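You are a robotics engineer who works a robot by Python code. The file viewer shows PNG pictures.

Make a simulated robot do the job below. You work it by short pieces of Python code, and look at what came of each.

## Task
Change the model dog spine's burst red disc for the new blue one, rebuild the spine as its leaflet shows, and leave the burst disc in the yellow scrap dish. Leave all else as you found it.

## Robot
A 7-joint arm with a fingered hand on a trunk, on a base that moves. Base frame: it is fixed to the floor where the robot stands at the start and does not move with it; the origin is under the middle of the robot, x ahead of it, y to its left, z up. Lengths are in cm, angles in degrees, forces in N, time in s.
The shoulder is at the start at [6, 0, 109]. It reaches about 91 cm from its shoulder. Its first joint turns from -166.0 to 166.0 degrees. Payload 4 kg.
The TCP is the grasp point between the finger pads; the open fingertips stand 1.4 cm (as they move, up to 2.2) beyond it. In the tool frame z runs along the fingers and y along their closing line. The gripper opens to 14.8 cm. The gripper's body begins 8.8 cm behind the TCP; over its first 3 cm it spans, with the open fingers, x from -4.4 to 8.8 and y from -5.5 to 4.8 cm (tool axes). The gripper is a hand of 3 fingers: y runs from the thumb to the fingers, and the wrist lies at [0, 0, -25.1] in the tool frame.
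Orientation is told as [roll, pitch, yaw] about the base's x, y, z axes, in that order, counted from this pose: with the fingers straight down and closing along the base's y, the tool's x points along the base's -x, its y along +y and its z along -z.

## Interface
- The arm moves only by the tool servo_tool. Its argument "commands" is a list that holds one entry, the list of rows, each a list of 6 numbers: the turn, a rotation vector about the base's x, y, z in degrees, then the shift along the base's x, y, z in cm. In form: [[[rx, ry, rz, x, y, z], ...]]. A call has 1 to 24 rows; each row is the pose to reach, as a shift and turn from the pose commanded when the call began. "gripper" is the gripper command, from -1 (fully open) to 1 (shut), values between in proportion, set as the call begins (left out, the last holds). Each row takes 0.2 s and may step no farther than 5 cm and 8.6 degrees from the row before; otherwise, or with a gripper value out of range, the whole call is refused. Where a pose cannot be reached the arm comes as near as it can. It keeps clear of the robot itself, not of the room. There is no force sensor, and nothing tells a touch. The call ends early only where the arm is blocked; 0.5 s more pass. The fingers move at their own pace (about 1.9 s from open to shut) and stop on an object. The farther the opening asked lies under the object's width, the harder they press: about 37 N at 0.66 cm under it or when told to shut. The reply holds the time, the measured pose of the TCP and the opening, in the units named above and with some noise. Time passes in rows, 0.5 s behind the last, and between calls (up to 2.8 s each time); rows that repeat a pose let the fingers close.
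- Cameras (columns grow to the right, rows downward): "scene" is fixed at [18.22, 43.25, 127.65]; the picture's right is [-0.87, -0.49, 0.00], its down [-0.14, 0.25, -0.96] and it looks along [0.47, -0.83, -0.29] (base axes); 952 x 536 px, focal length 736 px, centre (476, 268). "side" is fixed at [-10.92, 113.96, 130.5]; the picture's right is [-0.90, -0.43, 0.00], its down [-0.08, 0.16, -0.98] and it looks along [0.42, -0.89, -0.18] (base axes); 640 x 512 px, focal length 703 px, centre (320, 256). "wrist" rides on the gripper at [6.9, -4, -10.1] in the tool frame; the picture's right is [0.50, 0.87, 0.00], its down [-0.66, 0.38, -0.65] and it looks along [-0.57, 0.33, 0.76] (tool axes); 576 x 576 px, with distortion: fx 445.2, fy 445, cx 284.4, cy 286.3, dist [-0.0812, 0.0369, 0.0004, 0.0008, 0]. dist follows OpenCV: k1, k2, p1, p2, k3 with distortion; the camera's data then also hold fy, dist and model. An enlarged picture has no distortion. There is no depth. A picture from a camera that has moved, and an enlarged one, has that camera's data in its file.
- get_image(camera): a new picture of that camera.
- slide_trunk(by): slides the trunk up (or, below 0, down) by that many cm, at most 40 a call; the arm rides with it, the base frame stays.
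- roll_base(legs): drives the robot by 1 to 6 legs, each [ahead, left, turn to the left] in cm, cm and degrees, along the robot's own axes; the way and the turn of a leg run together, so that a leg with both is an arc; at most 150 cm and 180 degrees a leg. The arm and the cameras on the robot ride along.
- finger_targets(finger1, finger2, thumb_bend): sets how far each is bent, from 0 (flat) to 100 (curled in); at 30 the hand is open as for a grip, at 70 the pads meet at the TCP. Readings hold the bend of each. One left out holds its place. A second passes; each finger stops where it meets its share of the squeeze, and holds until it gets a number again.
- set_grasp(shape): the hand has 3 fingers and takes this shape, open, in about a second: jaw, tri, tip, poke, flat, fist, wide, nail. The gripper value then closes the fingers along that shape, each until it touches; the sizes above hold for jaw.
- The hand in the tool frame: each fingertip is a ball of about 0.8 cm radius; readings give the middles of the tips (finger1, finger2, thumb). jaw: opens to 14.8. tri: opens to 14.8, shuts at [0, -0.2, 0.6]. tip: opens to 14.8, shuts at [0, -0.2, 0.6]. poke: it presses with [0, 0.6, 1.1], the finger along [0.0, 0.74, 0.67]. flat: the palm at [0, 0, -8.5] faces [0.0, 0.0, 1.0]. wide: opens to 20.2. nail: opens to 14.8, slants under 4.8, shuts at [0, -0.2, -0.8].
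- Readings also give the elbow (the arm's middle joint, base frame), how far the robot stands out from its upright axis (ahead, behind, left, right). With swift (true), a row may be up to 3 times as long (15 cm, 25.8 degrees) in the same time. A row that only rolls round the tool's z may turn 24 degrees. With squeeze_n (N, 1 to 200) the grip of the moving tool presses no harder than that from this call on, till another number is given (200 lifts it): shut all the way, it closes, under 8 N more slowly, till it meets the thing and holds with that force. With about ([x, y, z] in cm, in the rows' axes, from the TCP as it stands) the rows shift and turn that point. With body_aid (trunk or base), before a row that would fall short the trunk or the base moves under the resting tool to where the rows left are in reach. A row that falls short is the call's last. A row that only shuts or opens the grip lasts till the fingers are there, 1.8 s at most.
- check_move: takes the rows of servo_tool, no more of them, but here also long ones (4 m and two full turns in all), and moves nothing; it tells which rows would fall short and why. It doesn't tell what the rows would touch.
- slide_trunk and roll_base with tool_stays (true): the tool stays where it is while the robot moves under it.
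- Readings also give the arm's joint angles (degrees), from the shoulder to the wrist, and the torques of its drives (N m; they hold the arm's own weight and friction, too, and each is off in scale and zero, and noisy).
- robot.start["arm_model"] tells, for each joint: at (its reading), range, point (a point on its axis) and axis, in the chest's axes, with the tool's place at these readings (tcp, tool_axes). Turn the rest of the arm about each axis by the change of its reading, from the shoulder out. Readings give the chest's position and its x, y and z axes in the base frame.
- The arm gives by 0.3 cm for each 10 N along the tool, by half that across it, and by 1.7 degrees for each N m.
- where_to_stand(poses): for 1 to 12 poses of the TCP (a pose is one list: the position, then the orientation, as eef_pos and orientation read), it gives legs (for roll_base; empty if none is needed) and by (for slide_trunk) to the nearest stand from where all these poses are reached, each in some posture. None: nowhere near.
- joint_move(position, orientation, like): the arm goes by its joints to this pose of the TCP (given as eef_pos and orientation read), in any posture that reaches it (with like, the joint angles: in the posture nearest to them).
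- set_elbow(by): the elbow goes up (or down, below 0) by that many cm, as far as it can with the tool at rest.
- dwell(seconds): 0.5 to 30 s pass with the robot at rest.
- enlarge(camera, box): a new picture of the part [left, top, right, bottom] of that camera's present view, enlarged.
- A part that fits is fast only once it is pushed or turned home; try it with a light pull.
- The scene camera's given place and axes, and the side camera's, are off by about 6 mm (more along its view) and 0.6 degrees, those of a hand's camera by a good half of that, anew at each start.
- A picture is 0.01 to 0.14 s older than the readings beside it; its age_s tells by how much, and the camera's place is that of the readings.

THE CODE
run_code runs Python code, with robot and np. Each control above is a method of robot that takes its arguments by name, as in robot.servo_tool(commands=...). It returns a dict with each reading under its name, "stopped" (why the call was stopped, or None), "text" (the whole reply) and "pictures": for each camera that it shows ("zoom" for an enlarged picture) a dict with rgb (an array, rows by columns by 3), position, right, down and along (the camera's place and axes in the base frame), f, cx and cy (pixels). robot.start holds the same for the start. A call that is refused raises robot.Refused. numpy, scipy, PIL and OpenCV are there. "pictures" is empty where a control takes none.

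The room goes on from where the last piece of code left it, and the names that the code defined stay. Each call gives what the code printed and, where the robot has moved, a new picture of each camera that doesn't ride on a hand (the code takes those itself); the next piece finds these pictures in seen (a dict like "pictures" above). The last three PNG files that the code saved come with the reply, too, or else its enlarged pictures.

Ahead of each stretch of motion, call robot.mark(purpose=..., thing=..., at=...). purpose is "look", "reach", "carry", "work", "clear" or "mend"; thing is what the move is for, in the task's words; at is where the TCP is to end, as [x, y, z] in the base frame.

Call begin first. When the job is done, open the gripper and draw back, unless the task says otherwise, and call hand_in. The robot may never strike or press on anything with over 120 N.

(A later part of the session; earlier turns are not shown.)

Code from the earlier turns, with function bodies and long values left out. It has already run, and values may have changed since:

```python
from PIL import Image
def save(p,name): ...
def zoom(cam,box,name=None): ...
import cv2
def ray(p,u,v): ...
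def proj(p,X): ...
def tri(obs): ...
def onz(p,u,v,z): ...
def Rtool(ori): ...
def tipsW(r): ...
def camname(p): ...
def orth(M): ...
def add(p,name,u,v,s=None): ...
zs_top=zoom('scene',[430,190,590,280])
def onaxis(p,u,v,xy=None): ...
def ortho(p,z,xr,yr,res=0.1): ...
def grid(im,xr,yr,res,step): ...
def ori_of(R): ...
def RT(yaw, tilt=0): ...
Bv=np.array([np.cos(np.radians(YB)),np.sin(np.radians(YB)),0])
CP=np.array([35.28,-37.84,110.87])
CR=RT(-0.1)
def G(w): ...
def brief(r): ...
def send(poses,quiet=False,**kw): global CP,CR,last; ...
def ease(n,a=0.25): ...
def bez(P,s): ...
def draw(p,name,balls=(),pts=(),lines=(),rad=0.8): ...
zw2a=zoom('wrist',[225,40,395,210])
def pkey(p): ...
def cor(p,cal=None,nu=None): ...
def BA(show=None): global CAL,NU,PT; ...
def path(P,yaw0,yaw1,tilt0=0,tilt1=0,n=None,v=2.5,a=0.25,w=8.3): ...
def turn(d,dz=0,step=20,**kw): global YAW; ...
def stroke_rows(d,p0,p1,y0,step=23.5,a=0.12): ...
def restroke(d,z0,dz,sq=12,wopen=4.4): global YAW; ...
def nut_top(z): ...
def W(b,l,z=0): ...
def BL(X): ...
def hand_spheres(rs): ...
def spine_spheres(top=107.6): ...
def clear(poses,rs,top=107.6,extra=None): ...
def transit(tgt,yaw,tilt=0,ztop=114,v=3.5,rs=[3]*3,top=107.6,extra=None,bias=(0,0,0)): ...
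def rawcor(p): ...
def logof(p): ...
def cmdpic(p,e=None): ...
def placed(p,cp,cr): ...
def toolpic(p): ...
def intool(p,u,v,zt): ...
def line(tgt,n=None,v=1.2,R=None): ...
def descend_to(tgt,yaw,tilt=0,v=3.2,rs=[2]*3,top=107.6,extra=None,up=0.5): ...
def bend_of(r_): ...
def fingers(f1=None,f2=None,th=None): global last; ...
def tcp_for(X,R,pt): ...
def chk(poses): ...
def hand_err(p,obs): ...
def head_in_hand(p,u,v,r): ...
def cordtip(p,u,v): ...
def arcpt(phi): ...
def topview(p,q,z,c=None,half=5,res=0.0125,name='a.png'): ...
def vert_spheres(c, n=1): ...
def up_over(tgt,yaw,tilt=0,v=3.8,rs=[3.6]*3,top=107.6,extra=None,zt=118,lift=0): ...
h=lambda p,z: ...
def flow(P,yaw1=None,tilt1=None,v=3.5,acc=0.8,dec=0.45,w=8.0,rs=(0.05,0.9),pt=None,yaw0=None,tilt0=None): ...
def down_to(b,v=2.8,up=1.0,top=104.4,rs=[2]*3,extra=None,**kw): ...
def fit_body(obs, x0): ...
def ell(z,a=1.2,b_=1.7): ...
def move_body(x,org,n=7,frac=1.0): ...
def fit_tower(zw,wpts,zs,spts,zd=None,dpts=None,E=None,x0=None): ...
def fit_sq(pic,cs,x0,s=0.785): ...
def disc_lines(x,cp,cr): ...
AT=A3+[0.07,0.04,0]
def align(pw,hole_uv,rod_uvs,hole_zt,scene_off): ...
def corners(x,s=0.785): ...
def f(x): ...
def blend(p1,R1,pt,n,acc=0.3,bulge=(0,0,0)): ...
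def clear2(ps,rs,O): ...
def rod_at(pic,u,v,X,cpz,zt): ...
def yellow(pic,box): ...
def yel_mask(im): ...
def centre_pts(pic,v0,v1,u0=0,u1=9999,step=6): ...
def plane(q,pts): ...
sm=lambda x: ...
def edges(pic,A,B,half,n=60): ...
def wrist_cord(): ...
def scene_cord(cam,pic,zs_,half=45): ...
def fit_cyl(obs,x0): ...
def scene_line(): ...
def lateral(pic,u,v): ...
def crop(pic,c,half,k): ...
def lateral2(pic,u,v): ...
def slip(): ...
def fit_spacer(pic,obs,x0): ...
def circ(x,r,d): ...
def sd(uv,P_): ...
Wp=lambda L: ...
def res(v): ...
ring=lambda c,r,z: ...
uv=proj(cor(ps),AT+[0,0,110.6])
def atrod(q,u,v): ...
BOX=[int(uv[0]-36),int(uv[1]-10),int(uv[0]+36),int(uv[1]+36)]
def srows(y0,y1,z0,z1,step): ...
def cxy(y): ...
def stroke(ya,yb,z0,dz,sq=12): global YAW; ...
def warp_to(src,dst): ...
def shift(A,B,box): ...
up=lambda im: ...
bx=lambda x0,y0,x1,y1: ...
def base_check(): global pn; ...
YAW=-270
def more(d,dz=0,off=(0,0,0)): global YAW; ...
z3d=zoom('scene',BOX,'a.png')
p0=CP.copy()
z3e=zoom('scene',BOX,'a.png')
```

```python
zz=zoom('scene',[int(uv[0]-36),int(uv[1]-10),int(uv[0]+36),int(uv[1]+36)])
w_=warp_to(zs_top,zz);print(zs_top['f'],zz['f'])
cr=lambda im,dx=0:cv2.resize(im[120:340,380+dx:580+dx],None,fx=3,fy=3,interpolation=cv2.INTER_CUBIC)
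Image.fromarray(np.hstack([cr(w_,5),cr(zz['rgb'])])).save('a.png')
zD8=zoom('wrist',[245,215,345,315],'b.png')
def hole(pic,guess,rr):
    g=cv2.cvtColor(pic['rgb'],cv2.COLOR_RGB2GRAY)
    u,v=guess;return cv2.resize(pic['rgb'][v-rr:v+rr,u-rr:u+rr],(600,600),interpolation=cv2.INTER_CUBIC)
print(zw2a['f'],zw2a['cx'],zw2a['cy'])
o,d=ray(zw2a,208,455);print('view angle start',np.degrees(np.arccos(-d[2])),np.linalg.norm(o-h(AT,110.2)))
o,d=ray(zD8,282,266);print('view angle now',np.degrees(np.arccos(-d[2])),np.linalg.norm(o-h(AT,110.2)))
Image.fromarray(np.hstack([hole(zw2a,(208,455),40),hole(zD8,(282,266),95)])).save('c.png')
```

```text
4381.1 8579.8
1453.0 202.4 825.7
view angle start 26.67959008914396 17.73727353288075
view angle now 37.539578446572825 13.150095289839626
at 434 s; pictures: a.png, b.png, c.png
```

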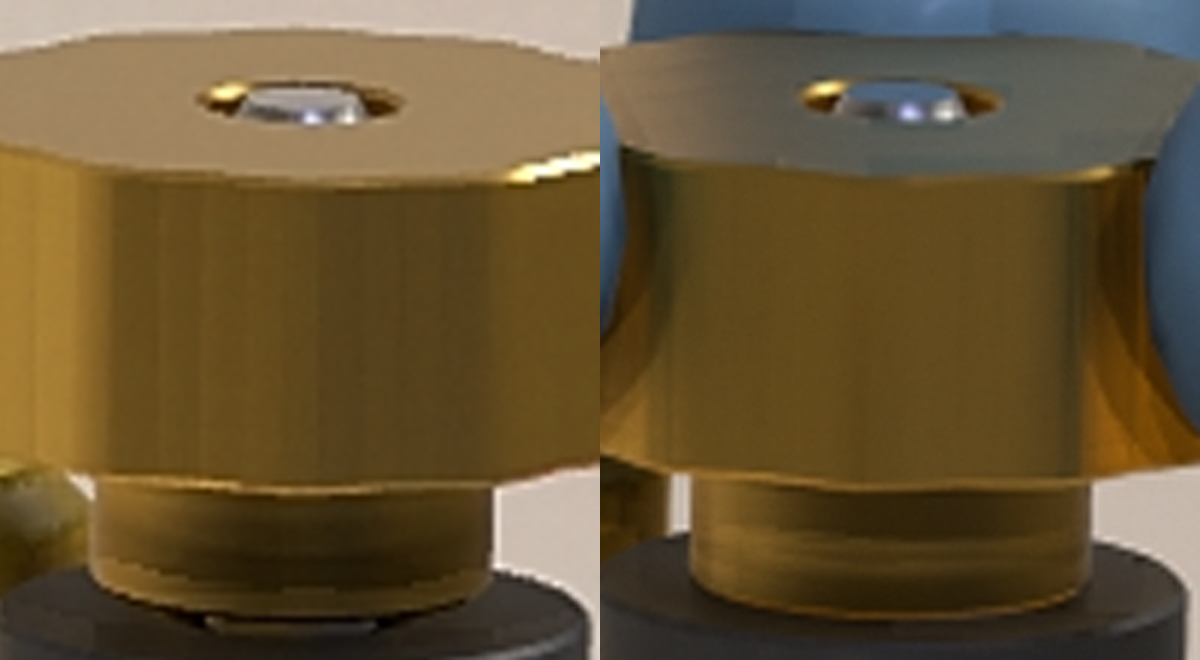

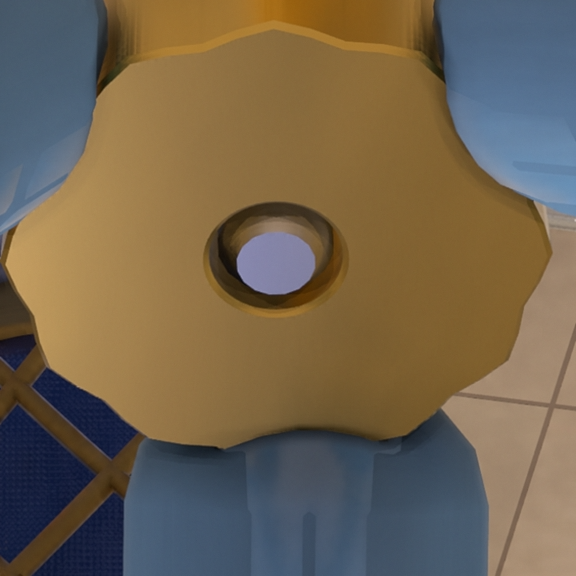

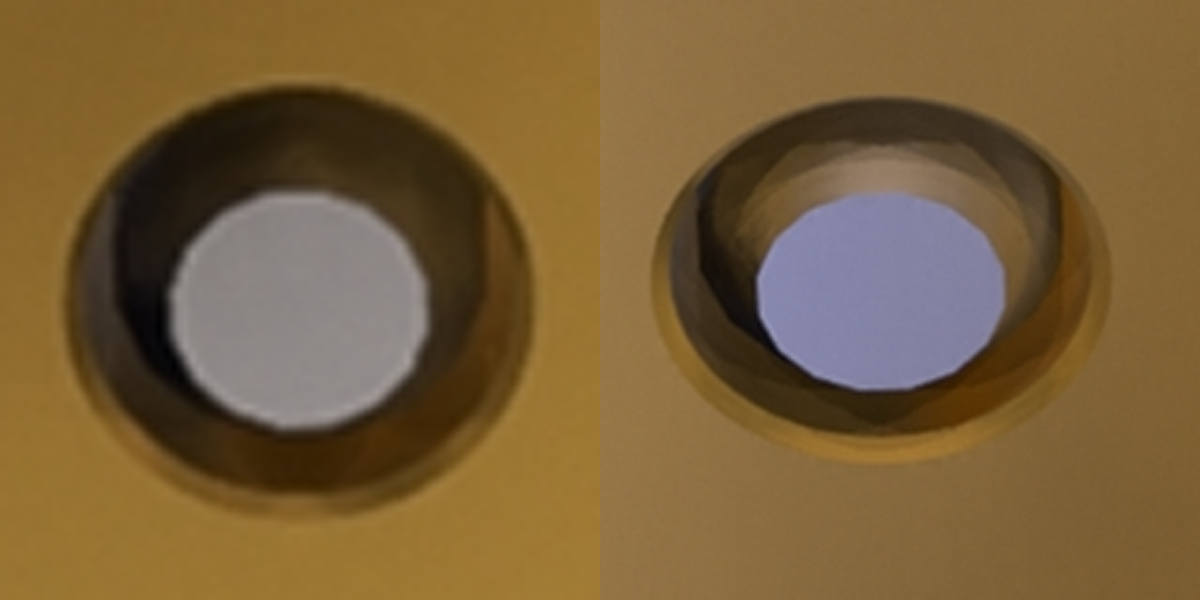

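```python
robot.mark(purpose='work',thing='brass nut',at=[float(x) for x in p0])
y0=YAW;a=CP.copy()
rows=[(h(a,110.6),CR),(h(a,110.52),CR)]+[(h(a,110.52),RT(y0-20*s)) for s in ease(4,0.2)]
r=send(rows,gripper=1,squeeze_n=25);YAW=y0-20
z3f=zoom('scene',BOX,'a.png')
zD9=zoom('wrist',[245,215,345,315],'b.png')
base_check()
```

```text
t 435.2 pos [56.97, -36.39, 110.47] err [ 0.096 -0.206 -0.05 ] ori [-0.1, -0.1, 120.7] rerr [ 0.14 -0.04  0.7 ] w 2.36 stopped None
   q [38.0, 26.6, 24.9, 75.6, -10.8, 80.1, 135.8] tq [0.99, -11.88, 0.65, -8.22, 0.02, -0.09, 0.23] bend [65.0, 65.0, 64.0] tips [[1.62, 0.89, 0.48], [-1.67, 1.06, 0.48], [-0.01, -1.85, 0.47]]
[('text', array([0.01, 0.  ], dtype=float32)), ('right', array([ 0.02, -0.  ], dtype=float32)), ('front', array([-0.  , -0.01], dtype=float32))]
at 435 s; pictures: scene, side, a.png, b.png
```

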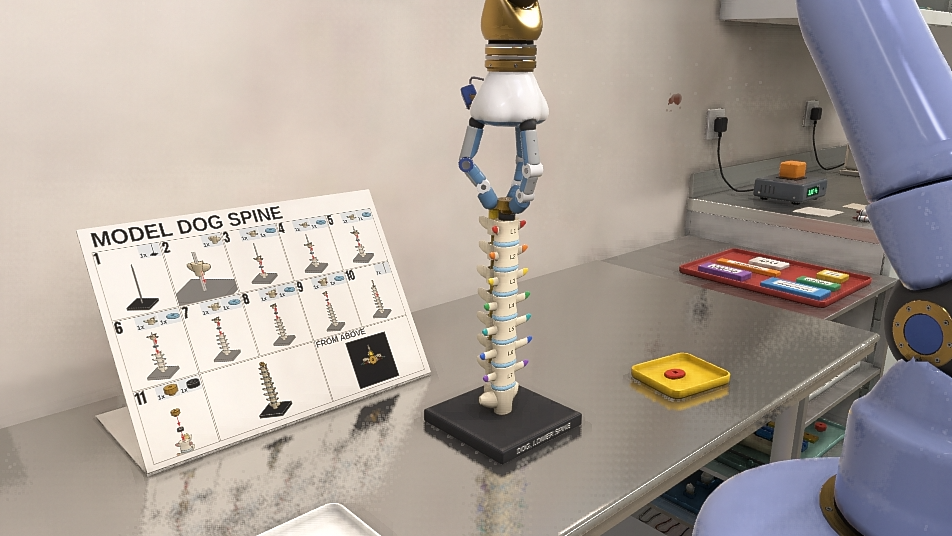

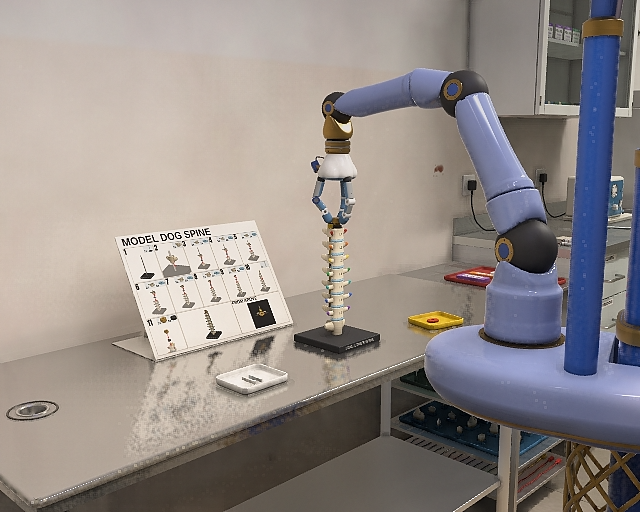

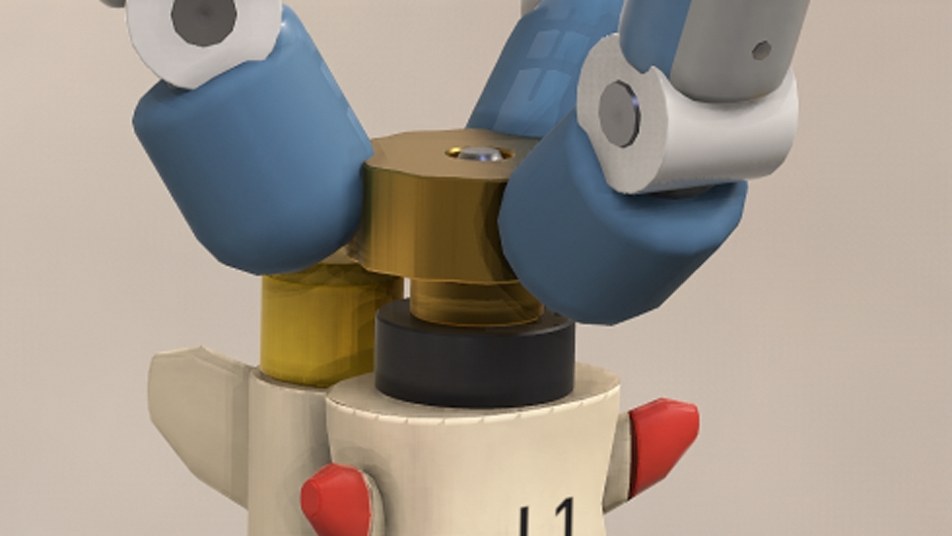

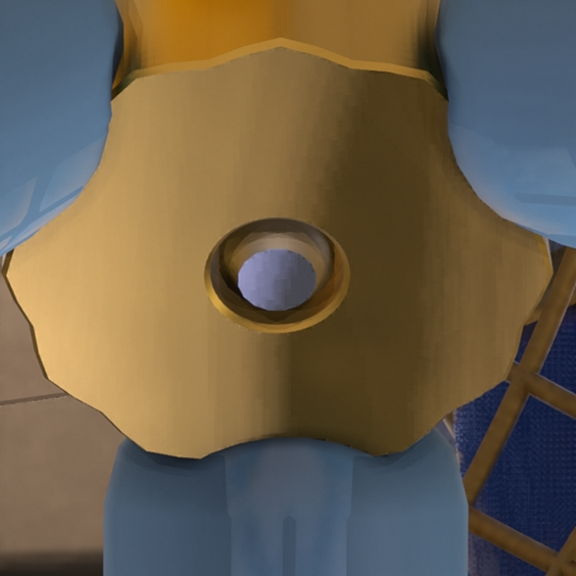

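```python
a=CP.copy();b=h(AT-15*Bv,122)
P=[a,h(a,115),h(a,120),h(a+(b-a)*0.5,122),b]
pp=[(h(a,110.55),CR),(h(a,110.65),CR)]+flow(P,yaw1=YAW+25,tilt1=0,v=3.0,acc=0.45,dec=0.5,rs=(0.3,0.95))
print(len(pp));chk(pp)
robot.mark(purpose='clear',thing='brass nut',at=[float(x) for x in b])
r=send(pp,gripper=-1);YAW+=25
za=zoom('scene',[440,190,580,290],'a.png')
zb_=zoom('scene',[400,280,640,440],'b.png')
zc_=zoom('scene',[620,335,740,410],'c.png')
base_check()
```

```text
15
every row is in reach
fingertips at the last pose, as now bent (base frame): [[43.5, -33.4, 121.5], [40.9, -31.7, 121.5], [43.8, -30.3, 121.5]]
t 440.5 pos [42.78, -31.88, 122.1] err [ 0.1   -0.245  0.1  ] ori [-0.1, 0.1, 145.1] rerr [ 0.02 -0.14  0.1 ] w 14.79 stopped None
   q [49.5, -1.7, 26.0, 90.3, 0.7, 91.1, 101.4] tq [0.25, -5.24, -0.33, -7.1, -0.01, 0.16, -0.05] bend [30.0, 30.0, 30.0] tips [[7.09, 4.13, 0.53], [-7.13, 4.14, 0.62], [0.09, -8.3, 0.64]]
[('text', array([0., 0.], dtype=float32)), ('right', array([ 0.02, -0.01], dtype=float32)), ('front', array([ 0.02, -0.03], dtype=float32))]
at 440 s; pictures: scene, side, a.png, b.png, c.png
```

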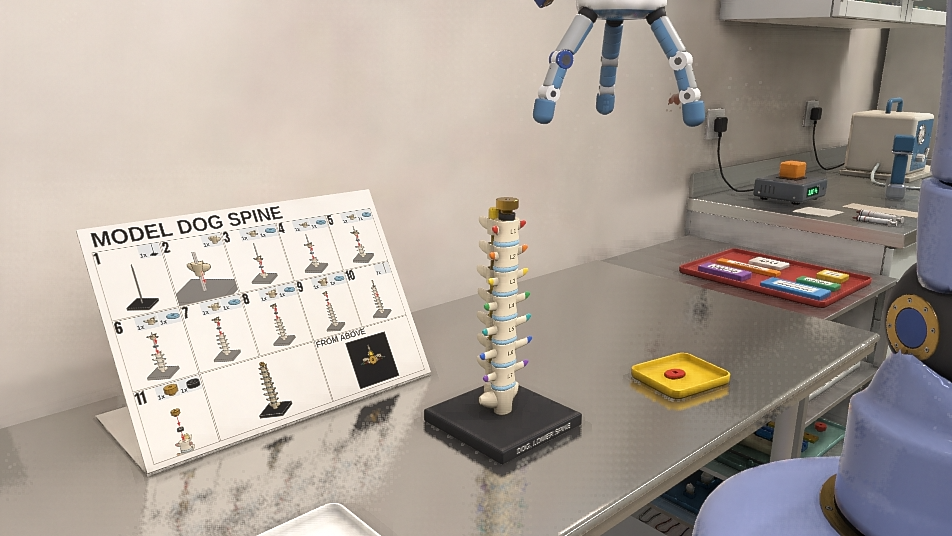

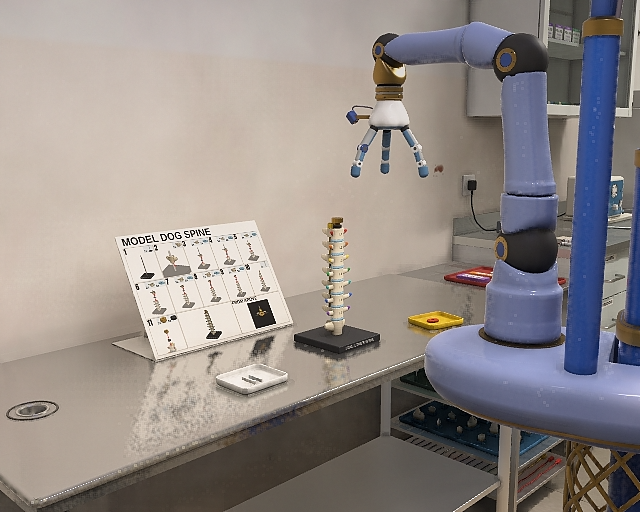

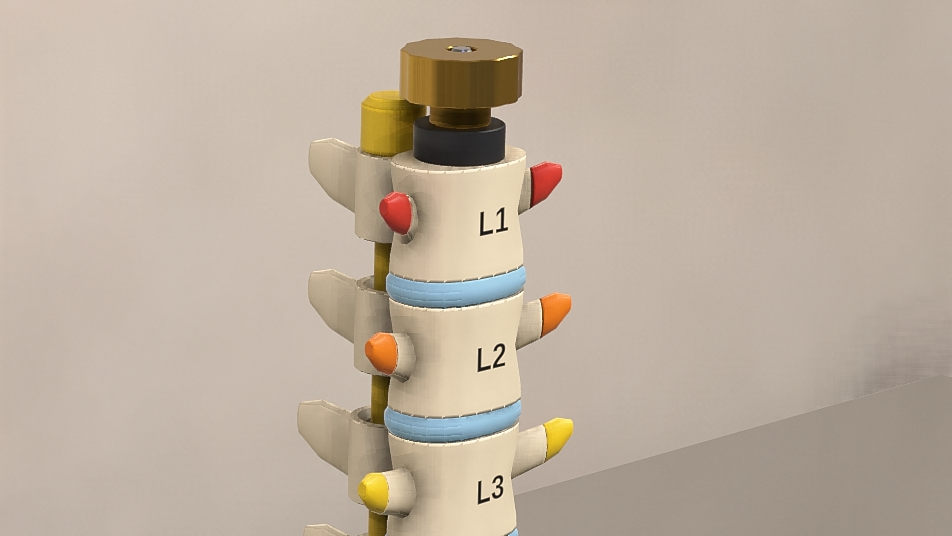

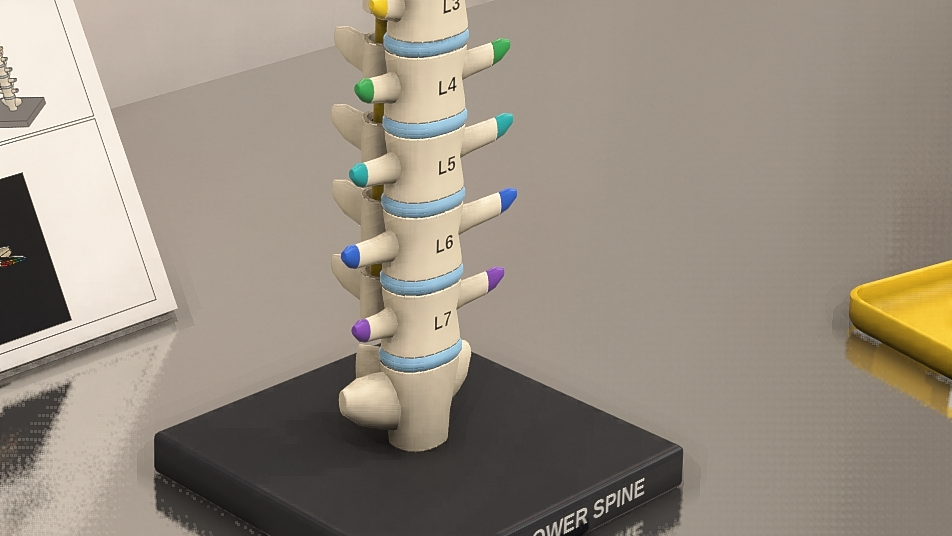

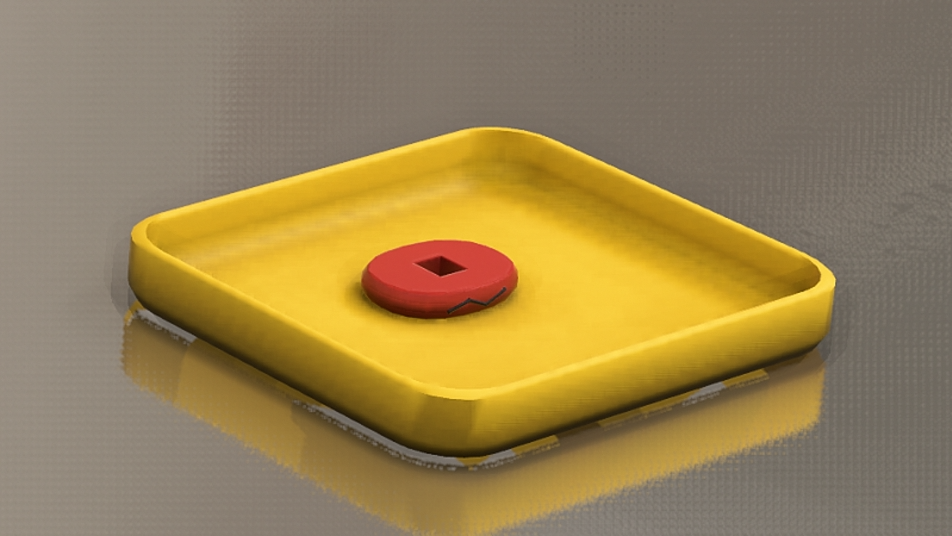

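```python
z3g=zoom('scene',BOX)
print('nut vs last grip',shift(z3f['rgb'],z3g['rgb'],(380,140,490,330)))
Image.fromarray(np.hstack([warp_to(zs_top,z3g)[60:,120:720],z3g['rgb'][60:,120:720]])).save('a.png')
s0=robot.start['pictures']
Image.fromarray(np.hstack([s0['side']['rgb'],seen['side']['rgb']])).save('b.png')
Image.fromarray(np.vstack([s0['scene']['rgb'],seen['scene']['rgb']])).save('c.png')
```

```text
nut vs last grip (array([-0.57, -0.4 ], dtype=float32), 0.953)
at 440 s; pictures: a.png, b.png, c.png
```

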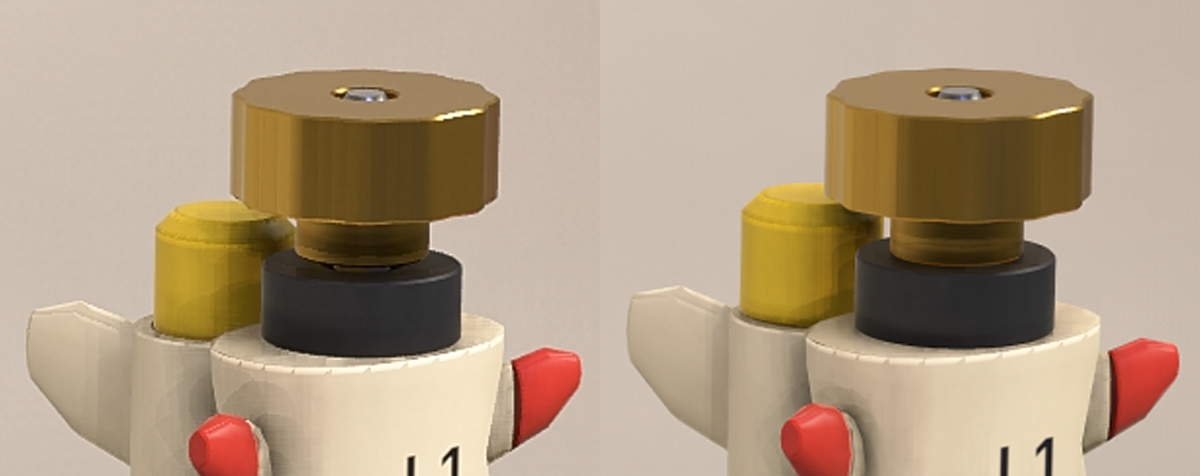

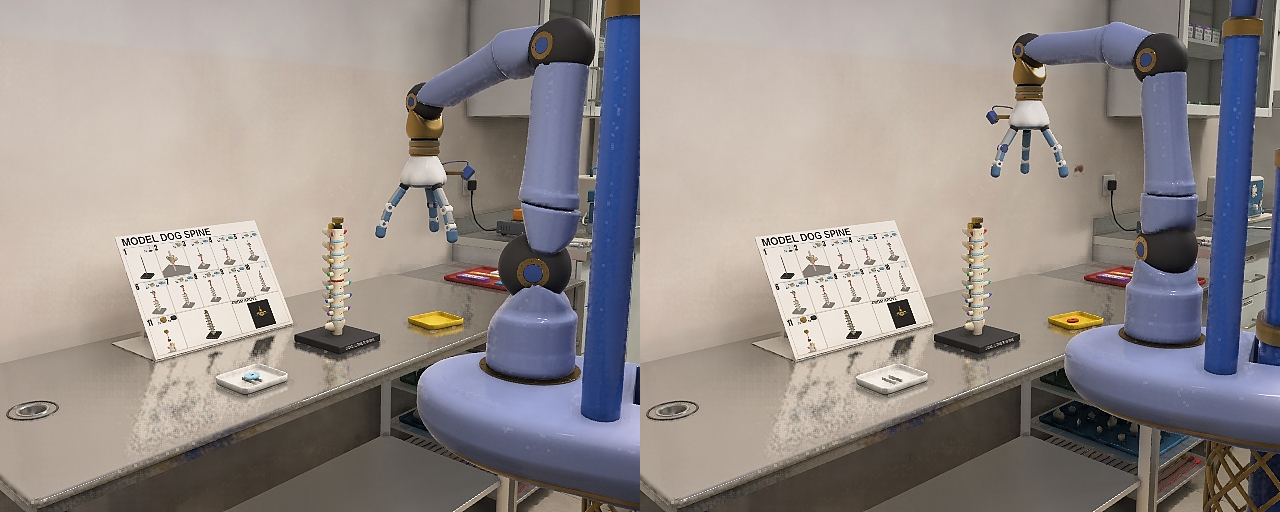

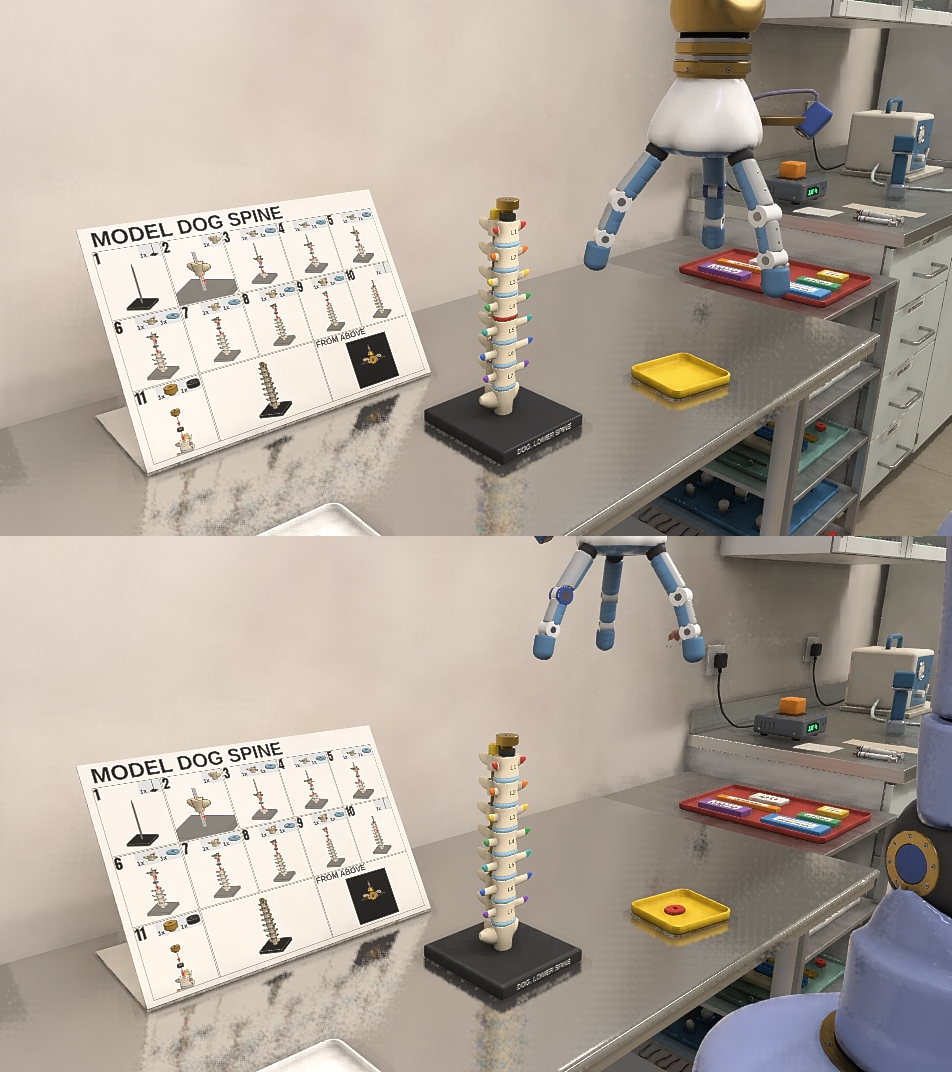

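Request:
hand_in()

```text
Handed in.
```

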